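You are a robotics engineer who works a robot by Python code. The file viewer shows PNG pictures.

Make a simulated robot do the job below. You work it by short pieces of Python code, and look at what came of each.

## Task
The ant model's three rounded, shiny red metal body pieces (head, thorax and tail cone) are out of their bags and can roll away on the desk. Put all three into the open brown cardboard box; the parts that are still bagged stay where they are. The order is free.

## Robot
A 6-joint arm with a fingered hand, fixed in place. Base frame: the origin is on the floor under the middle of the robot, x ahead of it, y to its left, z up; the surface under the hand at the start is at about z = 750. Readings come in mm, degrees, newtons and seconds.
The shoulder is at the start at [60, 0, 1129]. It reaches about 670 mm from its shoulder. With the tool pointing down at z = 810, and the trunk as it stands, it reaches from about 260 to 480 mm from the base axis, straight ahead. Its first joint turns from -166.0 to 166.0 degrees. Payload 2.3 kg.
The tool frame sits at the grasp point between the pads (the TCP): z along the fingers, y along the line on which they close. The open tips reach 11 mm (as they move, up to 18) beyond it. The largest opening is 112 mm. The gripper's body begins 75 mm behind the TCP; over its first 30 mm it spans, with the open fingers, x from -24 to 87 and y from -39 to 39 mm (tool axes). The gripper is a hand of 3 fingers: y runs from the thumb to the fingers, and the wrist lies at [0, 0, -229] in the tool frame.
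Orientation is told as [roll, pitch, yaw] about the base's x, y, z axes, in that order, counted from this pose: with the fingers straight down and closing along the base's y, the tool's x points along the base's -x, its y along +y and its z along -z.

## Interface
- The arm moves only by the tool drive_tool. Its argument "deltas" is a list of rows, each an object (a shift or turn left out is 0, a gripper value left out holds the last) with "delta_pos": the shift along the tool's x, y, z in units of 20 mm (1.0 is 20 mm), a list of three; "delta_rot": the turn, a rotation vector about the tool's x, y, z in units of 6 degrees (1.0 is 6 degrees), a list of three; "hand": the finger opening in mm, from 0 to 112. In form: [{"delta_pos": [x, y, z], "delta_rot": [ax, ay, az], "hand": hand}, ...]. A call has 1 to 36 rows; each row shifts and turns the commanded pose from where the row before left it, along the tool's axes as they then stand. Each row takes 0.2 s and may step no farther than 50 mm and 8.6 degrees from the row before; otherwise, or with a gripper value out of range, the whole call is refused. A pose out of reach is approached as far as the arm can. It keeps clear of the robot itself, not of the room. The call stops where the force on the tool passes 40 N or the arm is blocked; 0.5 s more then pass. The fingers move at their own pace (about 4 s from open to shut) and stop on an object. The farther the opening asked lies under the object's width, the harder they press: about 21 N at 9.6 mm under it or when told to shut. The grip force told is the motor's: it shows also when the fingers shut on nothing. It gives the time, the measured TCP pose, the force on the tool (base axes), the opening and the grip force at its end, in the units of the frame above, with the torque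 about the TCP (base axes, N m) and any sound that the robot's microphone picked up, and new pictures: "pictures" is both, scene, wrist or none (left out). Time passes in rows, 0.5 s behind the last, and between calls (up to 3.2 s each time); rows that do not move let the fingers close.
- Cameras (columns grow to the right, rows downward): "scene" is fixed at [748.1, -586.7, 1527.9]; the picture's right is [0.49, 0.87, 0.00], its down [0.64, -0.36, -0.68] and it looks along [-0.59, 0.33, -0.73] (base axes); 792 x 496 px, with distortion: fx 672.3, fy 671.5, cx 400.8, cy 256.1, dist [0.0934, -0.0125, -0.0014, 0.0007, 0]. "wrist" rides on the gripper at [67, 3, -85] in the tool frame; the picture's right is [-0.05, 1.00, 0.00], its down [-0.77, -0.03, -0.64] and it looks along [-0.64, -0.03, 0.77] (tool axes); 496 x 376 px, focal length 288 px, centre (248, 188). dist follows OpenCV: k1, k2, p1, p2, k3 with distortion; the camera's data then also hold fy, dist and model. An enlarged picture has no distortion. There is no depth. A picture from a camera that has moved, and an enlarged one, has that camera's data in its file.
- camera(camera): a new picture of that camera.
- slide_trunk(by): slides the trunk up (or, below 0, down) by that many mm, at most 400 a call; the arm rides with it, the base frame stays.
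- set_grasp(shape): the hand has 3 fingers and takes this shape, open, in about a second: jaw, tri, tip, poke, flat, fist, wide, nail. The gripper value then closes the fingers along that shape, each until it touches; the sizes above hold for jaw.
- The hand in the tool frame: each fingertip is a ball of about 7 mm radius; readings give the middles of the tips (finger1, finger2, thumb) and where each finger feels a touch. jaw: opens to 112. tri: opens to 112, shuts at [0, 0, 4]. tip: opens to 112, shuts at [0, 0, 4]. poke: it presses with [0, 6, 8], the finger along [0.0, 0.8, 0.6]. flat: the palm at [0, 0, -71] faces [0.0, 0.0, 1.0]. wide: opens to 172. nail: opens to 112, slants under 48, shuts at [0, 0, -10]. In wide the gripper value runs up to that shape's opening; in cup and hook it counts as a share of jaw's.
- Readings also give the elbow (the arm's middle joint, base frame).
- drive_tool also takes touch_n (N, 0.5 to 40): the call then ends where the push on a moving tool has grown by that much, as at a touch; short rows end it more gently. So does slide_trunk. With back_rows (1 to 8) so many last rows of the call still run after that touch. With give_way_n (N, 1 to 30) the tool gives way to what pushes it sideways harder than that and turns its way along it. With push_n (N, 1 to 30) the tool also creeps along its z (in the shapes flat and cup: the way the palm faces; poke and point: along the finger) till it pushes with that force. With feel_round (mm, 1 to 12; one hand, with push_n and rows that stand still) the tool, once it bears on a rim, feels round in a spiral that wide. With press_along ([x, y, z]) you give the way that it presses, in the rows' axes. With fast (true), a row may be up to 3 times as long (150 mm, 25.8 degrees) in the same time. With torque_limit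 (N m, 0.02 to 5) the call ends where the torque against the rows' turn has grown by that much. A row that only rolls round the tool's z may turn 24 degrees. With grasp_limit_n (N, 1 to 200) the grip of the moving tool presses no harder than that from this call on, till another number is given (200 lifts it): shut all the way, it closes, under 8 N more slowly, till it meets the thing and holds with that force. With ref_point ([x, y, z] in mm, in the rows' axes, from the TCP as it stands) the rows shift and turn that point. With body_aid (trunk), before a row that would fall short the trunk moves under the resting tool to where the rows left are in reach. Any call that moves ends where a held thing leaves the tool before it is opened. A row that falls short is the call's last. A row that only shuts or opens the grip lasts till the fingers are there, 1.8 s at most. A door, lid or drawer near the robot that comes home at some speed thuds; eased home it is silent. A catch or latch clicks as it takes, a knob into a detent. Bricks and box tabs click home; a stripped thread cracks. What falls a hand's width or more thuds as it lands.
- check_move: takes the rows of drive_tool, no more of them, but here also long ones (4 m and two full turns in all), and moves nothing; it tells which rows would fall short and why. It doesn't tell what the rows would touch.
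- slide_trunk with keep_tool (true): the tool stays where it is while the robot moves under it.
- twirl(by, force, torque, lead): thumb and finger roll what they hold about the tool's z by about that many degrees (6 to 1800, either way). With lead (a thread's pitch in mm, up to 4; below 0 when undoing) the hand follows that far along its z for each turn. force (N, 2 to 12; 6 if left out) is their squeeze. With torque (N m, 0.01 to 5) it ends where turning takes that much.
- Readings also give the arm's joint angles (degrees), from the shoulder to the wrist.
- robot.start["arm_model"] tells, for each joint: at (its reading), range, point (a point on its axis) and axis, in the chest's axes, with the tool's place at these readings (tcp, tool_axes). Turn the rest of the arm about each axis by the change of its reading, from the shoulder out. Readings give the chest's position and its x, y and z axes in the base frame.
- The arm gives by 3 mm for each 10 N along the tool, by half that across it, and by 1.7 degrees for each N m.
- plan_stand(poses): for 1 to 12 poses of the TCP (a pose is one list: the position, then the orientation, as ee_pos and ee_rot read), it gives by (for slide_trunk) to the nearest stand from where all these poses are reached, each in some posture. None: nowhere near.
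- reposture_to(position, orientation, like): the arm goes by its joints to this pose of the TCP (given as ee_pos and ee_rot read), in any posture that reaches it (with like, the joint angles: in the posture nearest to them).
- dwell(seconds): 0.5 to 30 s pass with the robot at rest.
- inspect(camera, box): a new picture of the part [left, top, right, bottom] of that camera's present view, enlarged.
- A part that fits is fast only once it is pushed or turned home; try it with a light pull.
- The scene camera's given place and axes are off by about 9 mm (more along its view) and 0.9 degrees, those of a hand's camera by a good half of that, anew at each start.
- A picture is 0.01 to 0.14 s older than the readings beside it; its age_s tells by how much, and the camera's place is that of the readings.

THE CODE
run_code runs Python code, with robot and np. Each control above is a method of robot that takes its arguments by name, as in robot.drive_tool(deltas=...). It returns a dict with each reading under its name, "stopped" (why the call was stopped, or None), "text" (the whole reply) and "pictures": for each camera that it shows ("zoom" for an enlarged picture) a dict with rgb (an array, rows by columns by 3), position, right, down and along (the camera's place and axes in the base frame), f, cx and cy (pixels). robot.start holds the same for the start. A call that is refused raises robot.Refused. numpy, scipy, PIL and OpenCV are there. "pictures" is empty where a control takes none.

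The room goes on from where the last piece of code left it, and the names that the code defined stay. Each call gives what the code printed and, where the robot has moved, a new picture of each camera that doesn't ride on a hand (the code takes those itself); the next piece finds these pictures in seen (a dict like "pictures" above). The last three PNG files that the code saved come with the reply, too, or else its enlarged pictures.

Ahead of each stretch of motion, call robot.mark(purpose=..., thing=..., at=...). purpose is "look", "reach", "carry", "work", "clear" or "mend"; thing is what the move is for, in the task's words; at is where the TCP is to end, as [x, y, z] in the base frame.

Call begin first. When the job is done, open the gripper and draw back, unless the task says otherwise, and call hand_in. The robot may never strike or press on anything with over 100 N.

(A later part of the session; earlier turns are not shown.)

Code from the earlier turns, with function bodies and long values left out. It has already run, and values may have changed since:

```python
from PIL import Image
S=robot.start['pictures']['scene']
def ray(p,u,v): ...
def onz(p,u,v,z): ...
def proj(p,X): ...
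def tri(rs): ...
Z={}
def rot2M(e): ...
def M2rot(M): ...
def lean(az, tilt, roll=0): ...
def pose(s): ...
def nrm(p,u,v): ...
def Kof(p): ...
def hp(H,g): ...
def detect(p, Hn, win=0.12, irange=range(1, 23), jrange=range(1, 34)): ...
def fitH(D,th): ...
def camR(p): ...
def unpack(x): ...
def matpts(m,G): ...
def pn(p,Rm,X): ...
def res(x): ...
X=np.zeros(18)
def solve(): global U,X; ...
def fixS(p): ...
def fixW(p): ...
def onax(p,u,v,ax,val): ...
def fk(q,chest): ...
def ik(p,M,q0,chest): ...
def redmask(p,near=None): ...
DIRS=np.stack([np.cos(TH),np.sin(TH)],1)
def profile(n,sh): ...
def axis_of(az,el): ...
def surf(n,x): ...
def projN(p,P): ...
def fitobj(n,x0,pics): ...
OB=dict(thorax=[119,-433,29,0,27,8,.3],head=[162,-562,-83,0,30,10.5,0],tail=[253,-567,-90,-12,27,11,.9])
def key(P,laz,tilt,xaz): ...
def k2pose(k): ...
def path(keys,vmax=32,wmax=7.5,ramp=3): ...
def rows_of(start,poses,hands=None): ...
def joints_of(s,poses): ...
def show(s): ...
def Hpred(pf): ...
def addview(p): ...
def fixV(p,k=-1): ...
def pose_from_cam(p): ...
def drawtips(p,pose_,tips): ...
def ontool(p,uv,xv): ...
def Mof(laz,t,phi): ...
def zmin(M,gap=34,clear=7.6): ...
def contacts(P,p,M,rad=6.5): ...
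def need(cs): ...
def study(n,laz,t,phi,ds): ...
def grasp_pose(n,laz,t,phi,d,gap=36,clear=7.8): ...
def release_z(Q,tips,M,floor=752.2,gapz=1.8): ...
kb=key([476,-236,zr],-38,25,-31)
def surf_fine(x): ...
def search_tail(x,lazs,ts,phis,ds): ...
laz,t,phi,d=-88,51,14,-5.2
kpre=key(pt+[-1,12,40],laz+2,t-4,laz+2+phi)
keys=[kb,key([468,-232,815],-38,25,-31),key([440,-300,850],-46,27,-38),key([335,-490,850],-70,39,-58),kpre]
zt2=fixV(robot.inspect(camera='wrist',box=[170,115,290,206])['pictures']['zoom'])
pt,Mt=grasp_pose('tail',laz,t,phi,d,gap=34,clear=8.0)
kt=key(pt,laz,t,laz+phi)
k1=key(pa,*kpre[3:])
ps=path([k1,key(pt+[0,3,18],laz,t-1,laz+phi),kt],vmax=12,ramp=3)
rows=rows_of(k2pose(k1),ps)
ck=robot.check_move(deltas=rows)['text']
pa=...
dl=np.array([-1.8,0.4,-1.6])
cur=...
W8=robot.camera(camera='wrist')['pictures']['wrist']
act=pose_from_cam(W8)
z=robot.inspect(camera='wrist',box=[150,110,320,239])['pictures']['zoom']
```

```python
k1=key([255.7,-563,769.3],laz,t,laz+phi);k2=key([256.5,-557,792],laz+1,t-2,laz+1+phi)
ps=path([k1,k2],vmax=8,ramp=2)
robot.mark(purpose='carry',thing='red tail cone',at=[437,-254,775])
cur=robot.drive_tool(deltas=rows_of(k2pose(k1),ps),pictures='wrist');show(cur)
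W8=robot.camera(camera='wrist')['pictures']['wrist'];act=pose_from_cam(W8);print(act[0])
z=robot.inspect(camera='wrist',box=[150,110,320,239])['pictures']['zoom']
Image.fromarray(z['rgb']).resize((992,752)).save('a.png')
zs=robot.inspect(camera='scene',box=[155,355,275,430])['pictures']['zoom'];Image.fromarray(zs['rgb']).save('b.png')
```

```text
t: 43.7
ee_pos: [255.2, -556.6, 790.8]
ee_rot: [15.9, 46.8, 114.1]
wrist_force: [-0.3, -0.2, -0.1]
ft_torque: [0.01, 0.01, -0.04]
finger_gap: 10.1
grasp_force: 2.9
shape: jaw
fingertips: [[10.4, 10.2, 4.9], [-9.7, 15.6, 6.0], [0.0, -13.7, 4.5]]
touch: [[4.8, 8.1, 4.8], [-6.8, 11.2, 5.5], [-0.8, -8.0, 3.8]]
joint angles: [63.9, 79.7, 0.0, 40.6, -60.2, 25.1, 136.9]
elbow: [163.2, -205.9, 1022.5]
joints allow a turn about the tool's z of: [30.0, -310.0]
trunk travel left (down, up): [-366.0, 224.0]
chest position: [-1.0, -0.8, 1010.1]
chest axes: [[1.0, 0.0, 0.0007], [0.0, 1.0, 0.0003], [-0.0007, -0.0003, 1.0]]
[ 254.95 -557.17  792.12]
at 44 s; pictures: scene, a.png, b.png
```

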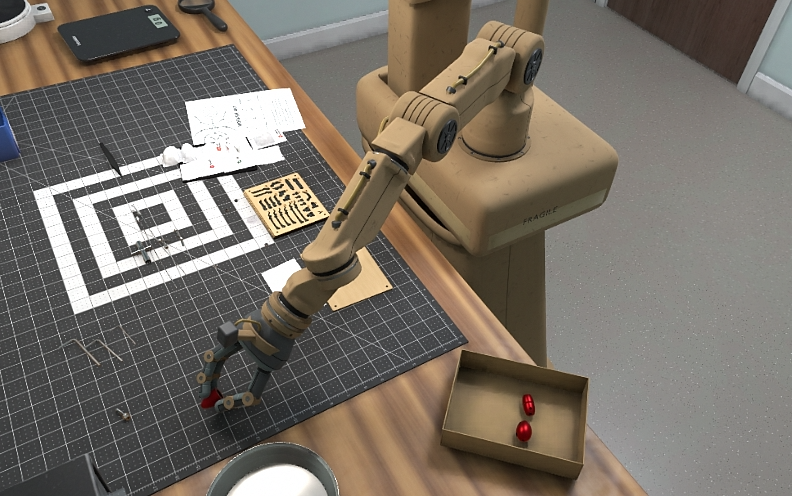

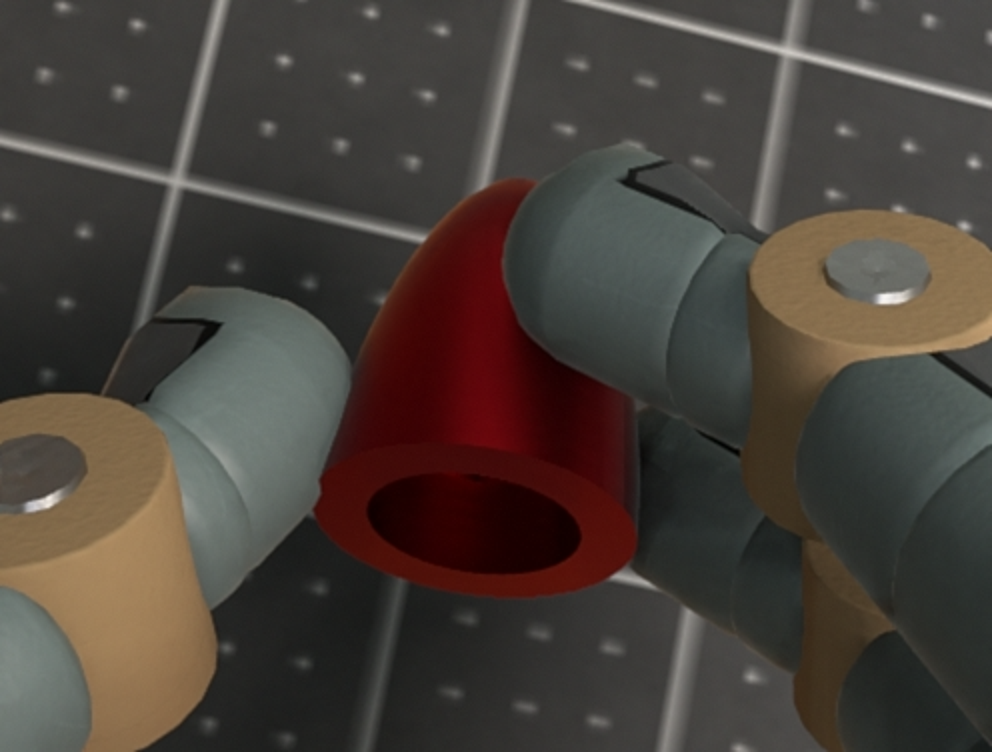

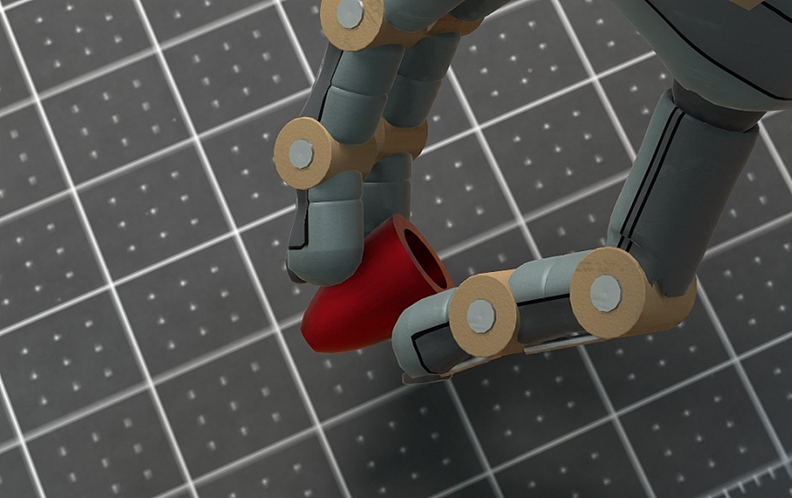

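```python
zf=fixW(z);zsf=fixS(zs)
B=tri([ray(zsf,425,257),ray(zf,475/2,520/2)]);N=tri([ray(zsf,307,335),ray(zf,520/2,192/2)]);print(B,N,np.linalg.norm(B[0]-N[0]))
b_=act[1].T@(B[0]-act[0]);a_=act[1].T@(N[0]-B[0]);a_/=np.linalg.norm(a_);print(b_,a_)
s_,r_=profile('tail',OB['tail'][4:7]);u_=np.cross(a_,[0,1,0]);u_/=np.linalg.norm(u_);v_=np.cross(a_,u_)
Q=((s_-s_[0])[:,None,None]*a_+r_[:,None,None]*(DIRS[None,:,0:1]*u_+DIRS[None,:,1:2]*v_)).reshape(-1,3)+b_
Mb=k2pose(key([432,-249,0],-42,25,-37))[1];zr=release_z(Q,cur['fingertips'],Mb,gapz=1.5);print(zr)
kb=key([432,-249,zr],-42,25,-37)
keys=[k2,key([268,-530,835],-81,44,-68),key([350,-410,853],-62,33,-52),key([420,-258,832],-43,25,-38),key([429,-247,800],-42,25,-37),key([432,-249,zr+3],-42,25,-37)]
ps=path(keys,vmax=27,wmax=6,ramp=5)+[k2pose(kb)];joints_of(cur,ps)
rows=rows_of(k2pose(k2),ps);ck=robot.check_move(deltas=rows)['text'];print(len(rows),ck)
if ck.startswith('every row') and 768<zr<785:
    cur=robot.drive_tool(deltas=rows,pictures='wrist');show(cur)
    Wc=cur['pictures']['wrist'];print(pose_from_cam(Wc)[0]);Image.fromarray(Wc['rgb']).resize((992,752)).save('a.png')
    Image.fromarray(robot.inspect(camera='scene',box=[420,330,620,490])['pictures']['zoom']['rgb']).save('b.png')
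```

```text
(array([ 252.42, -552.36,  787.66]), [np.float64(0.5410954525361404), np.float64(0.5410954525360502)]) (array([ 253.44, -577.18,  781.17]), [np.float64(0.4301895265698312), np.float64(0.4301895265699807)]) 25.67671333020461
[-6.96  0.58 -0.8 ] [0.43 0.12 0.9 ]
774.7108290023397
[ 257. -555.  797.] [ 64.  77.   0.  45. -61.  24. 138.] 0.0 430.0
[ 257. -551.  807.] [ 64.  73.   0.  48. -58.  23. 135.] 0.0 426.0
[ 261. -544.  821.] [ 64.  69.   0.  52. -52.  23. 129.] 0.0 421.0
[ 268. -530.  835.] [ 64.  64.   0.  58. -43.  23. 120.] 0.0 414.0
[ 282. -508.  842.] [ 62.  59.   0.  63. -35.  23. 111.] 0.0 406.0
[ 298. -487.  847.] [ 60.  56.   0.  67. -30.  23. 105.] 0.0 399.0
[ 314. -466.  850.] [ 58.  53.   0.  71. -27.  24. 101.] 0.0 393.0
[ 329. -444.  852.] [ 56.  50.   0.  74. -24.  25.  98.] 0.0 387.0
[ 343. -421.  853.] [ 53.  48.   0.  77. -22.  26.  96.] 0.0 382.0
[ 357. -398.  853.] [ 51.  46.   0.  80. -20.  26.  94.] 0.0 376.0
[ 370. -374.  852.] [ 48.  45.   0.  82. -19.  27.  93.] 0.0 371.0
[ 382. -350.  850.] [ 45.  43.   0.  85. -18.  27.  93.] 0.0 366.0
[ 392. -326.  848.] [ 42.  42.   0.  87. -17.  27.  93.] 0.0 360.0
[ 402. -301.  844.] [ 39.  41.   0.  89. -17.  27.  94.] 0.0 355.0
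[ 411. -277.  839.] [ 36.  40.   0.  91. -17.  27.  95.] 0.0 350.0
[ 422. -255.  829.] [ 33.  41.   0.  93. -18.  25.  98.] 0.0 347.0
[ 428. -248.  809.] [ 32.  45.   0.  93. -20.  21. 103.] 0.0 347.0
[ 430. -247.  794.] [ 31.  48.   0.  92. -21.  19. 106.] 0.0 349.0
[ 431. -248.  783.] [ 31.  50.   0.  91. -22.  18. 107.] 0.0 351.0
[ 432. -249.  778.] [ 31.  51.   0.  91. -22.  17. 108.] 0.0 352.0
[ 432. -249.  775.] [ 31.  51.   0.  90. -23.  16. 109.] 0.0 352.0
21 every row is in reach
fingertips at the last pose, as now bent (base frame): [[434.0, -263.0, 774.0], [417.0, -256.0, 765.0], [441.0, -238.0, 770.0]]
t: 48.1
ee_pos: [431.8, -249.6, 774.2]
ee_rot: [2.4, 24.6, 143.3]
wrist_force: [-0.4, -0.2, -0.2]
ft_torque: [-0.01, 0.0, 0.0]
finger_gap: 11.3
grasp_force: 3.6
shape: jaw
fingertips: [[9.8, 10.7, 3.9], [-10.5, 14.9, 4.9], [-0.1, -13.7, 2.7]]
touch: [[5.1, 7.4, 4.6], [-6.4, 11.4, 3.9], [-1.6, -9.4, 3.0]]
joint angles: [31.6, 51.9, 0.0, 89.8, -22.3, 17.0, 107.8]
elbow: [230.3, -103.0, 1131.1]
joints allow a turn about the tool's z of: [60.0, -280.0]
trunk travel left (down, up): [-366.0, 224.0]
chest position: [0.1, 0.5, 1011.9]
chest axes: [[1.0, 0.0, 0.0003], [0.0, 1.0, -0.0004], [-0.0003, 0.0004, 1.0]]
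[ 431.29 -249.31  775.82]
at 48 s; pictures: scene, a.png, b.png
```

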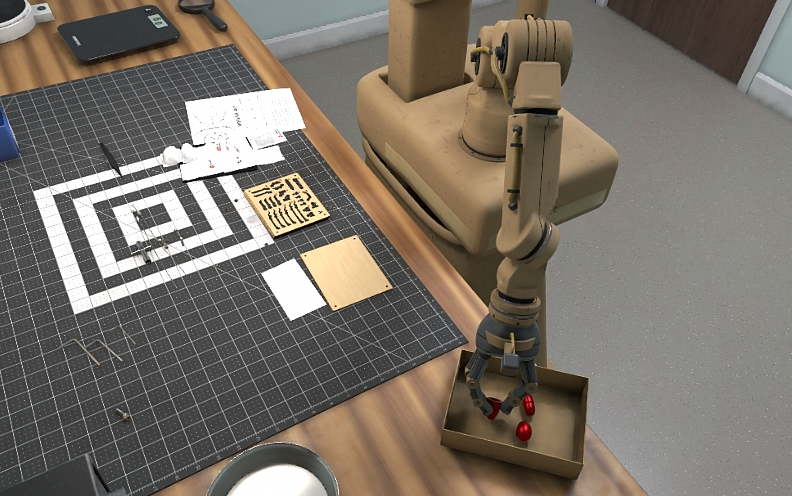

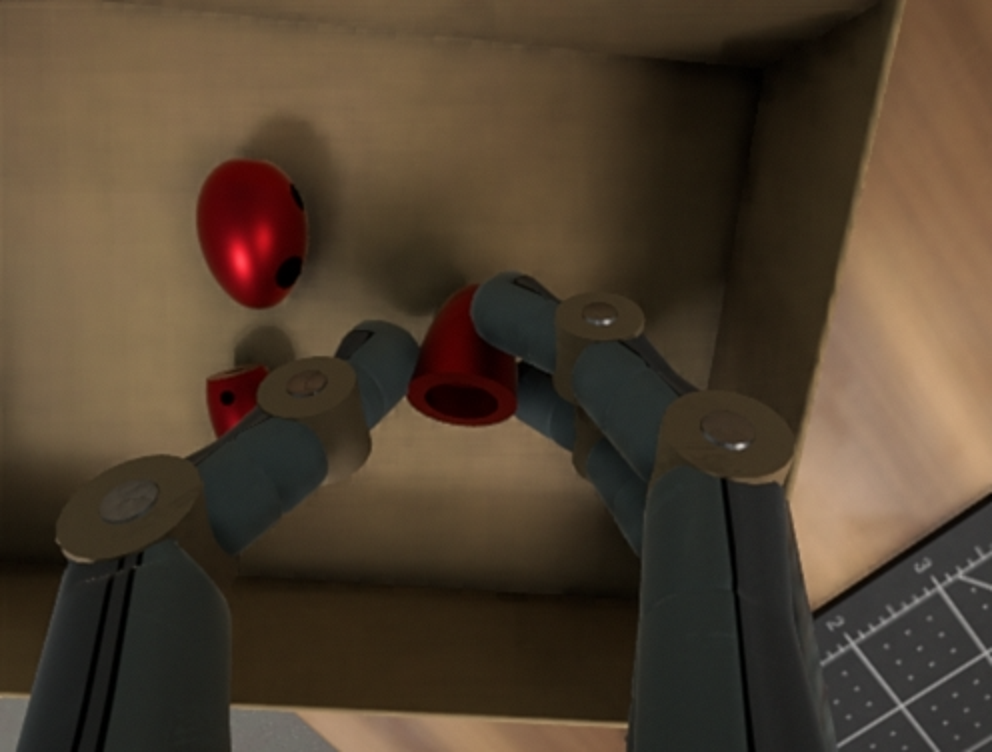

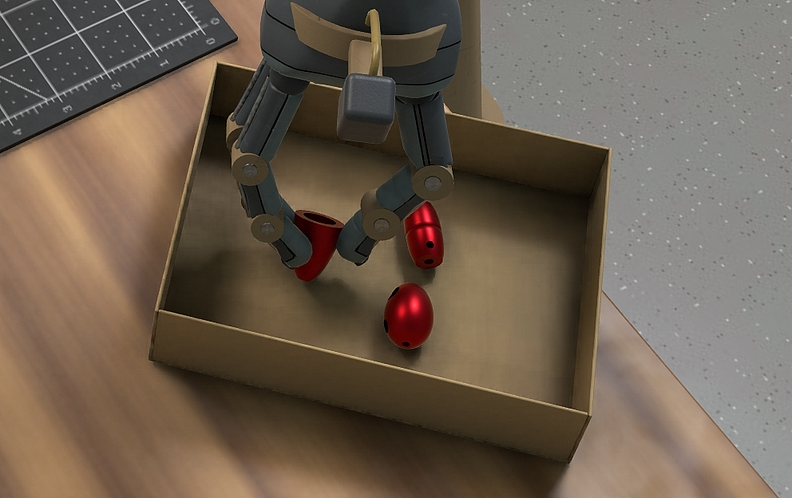

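```python
kend=key([388,-218,915],-38,16,-35)
ps=path([kb,key([423,-242,820],-42,24,-37),kend],vmax=24,ramp=3)
rows=rows_of(k2pose(kb),ps,[32 if p[2]<835 else 112 for p,_ in ps]);ck=robot.check_move(deltas=rows)['text'];print(ck)
if ck.startswith('every row'):
    robot.mark(purpose='clear',thing='red tail cone',at=[388,-218,915])
    cur=robot.drive_tool(deltas=[dict(hand=32),dict(hand=32)]+rows,pictures='wrist');show(cur)
    Image.fromarray(robot.camera(camera='wrist')['pictures']['wrist']['rgb']).resize((992,752)).save('a.png')
    Image.fromarray(robot.inspect(camera='scene',box=[420,330,620,490])['pictures']['zoom']['rgb']).save('b.png')
    now=robot.camera(camera='scene')['pictures']['scene']['rgb']
    Image.fromarray(np.clip(3*np.abs(now.astype(int)-S['rgb']),0,255).astype('uint8')).save('c.png')
```

```text
every row is in reach
fingertips at the last pose, as now bent (base frame): [[391.0, -232.0, 914.0], [372.0, -225.0, 908.0], [396.0, -206.0, 912.0]]
t: 51.8
ee_pos: [386.9, -218.6, 915.4]
ee_rot: [0.9, 15.7, 145.0]
wrist_force: [-0.2, -0.4, 1.0]
ft_torque: [0.01, -0.01, 0.0]
finger_gap: 111.6
grasp_force: 0.0
shape: jaw
fingertips: [[10.1, 63.3, 4.0], [-10.6, 62.9, 3.7], [-0.1, -64.5, 2.5]]
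joint angles: [33.0, 26.5, 0.0, 90.2, -16.7, 55.5, 78.4]
elbow: [165.7, -70.8, 1202.8]
joints allow a turn about the tool's z of: [90.0, -250.0]
trunk travel left (down, up): [-366.0, 224.0]
chest position: [-0.1, 0.6, 1011.9]
chest axes: [[1.0, 0.0, 0.0005], [0.0, 1.0, -0.0005], [-0.0005, 0.0005, 1.0]]
at 52 s; pictures: scene, a.png, b.png, c.png
```

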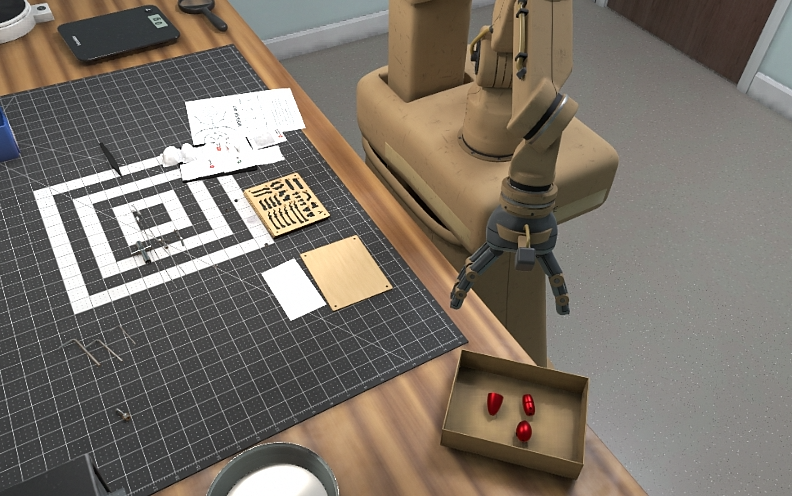

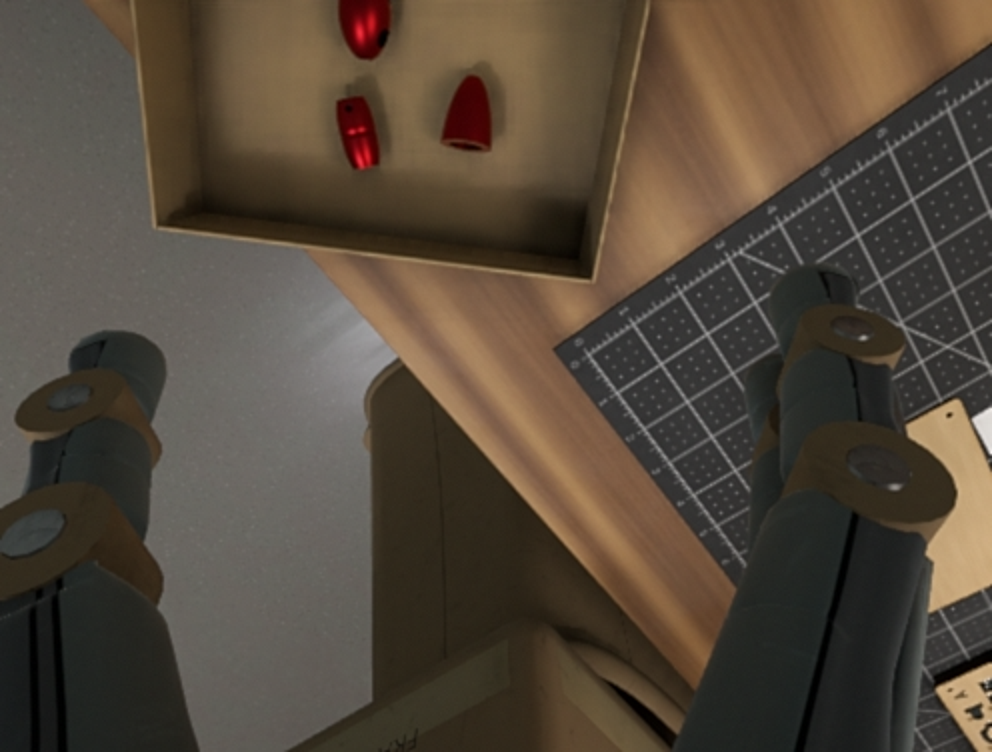

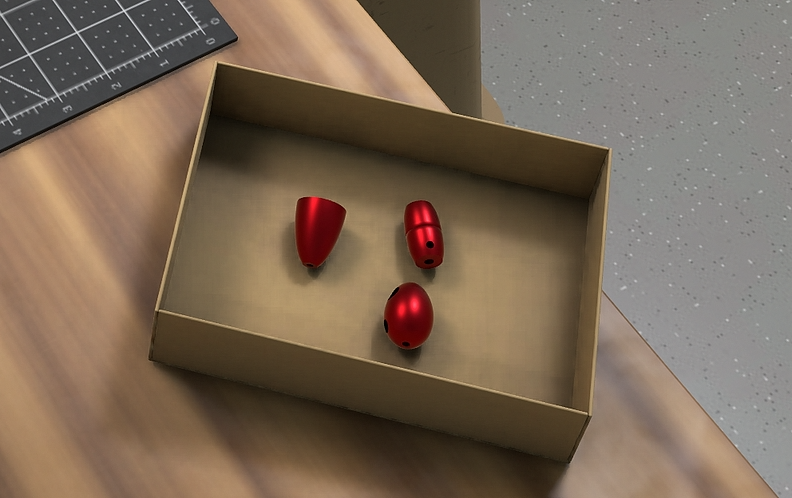

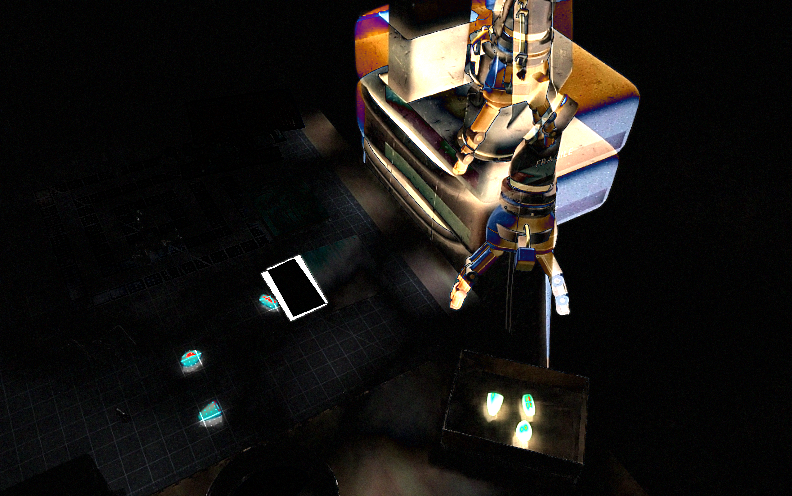

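Request:
hand_in()

```text
Handed in.
```

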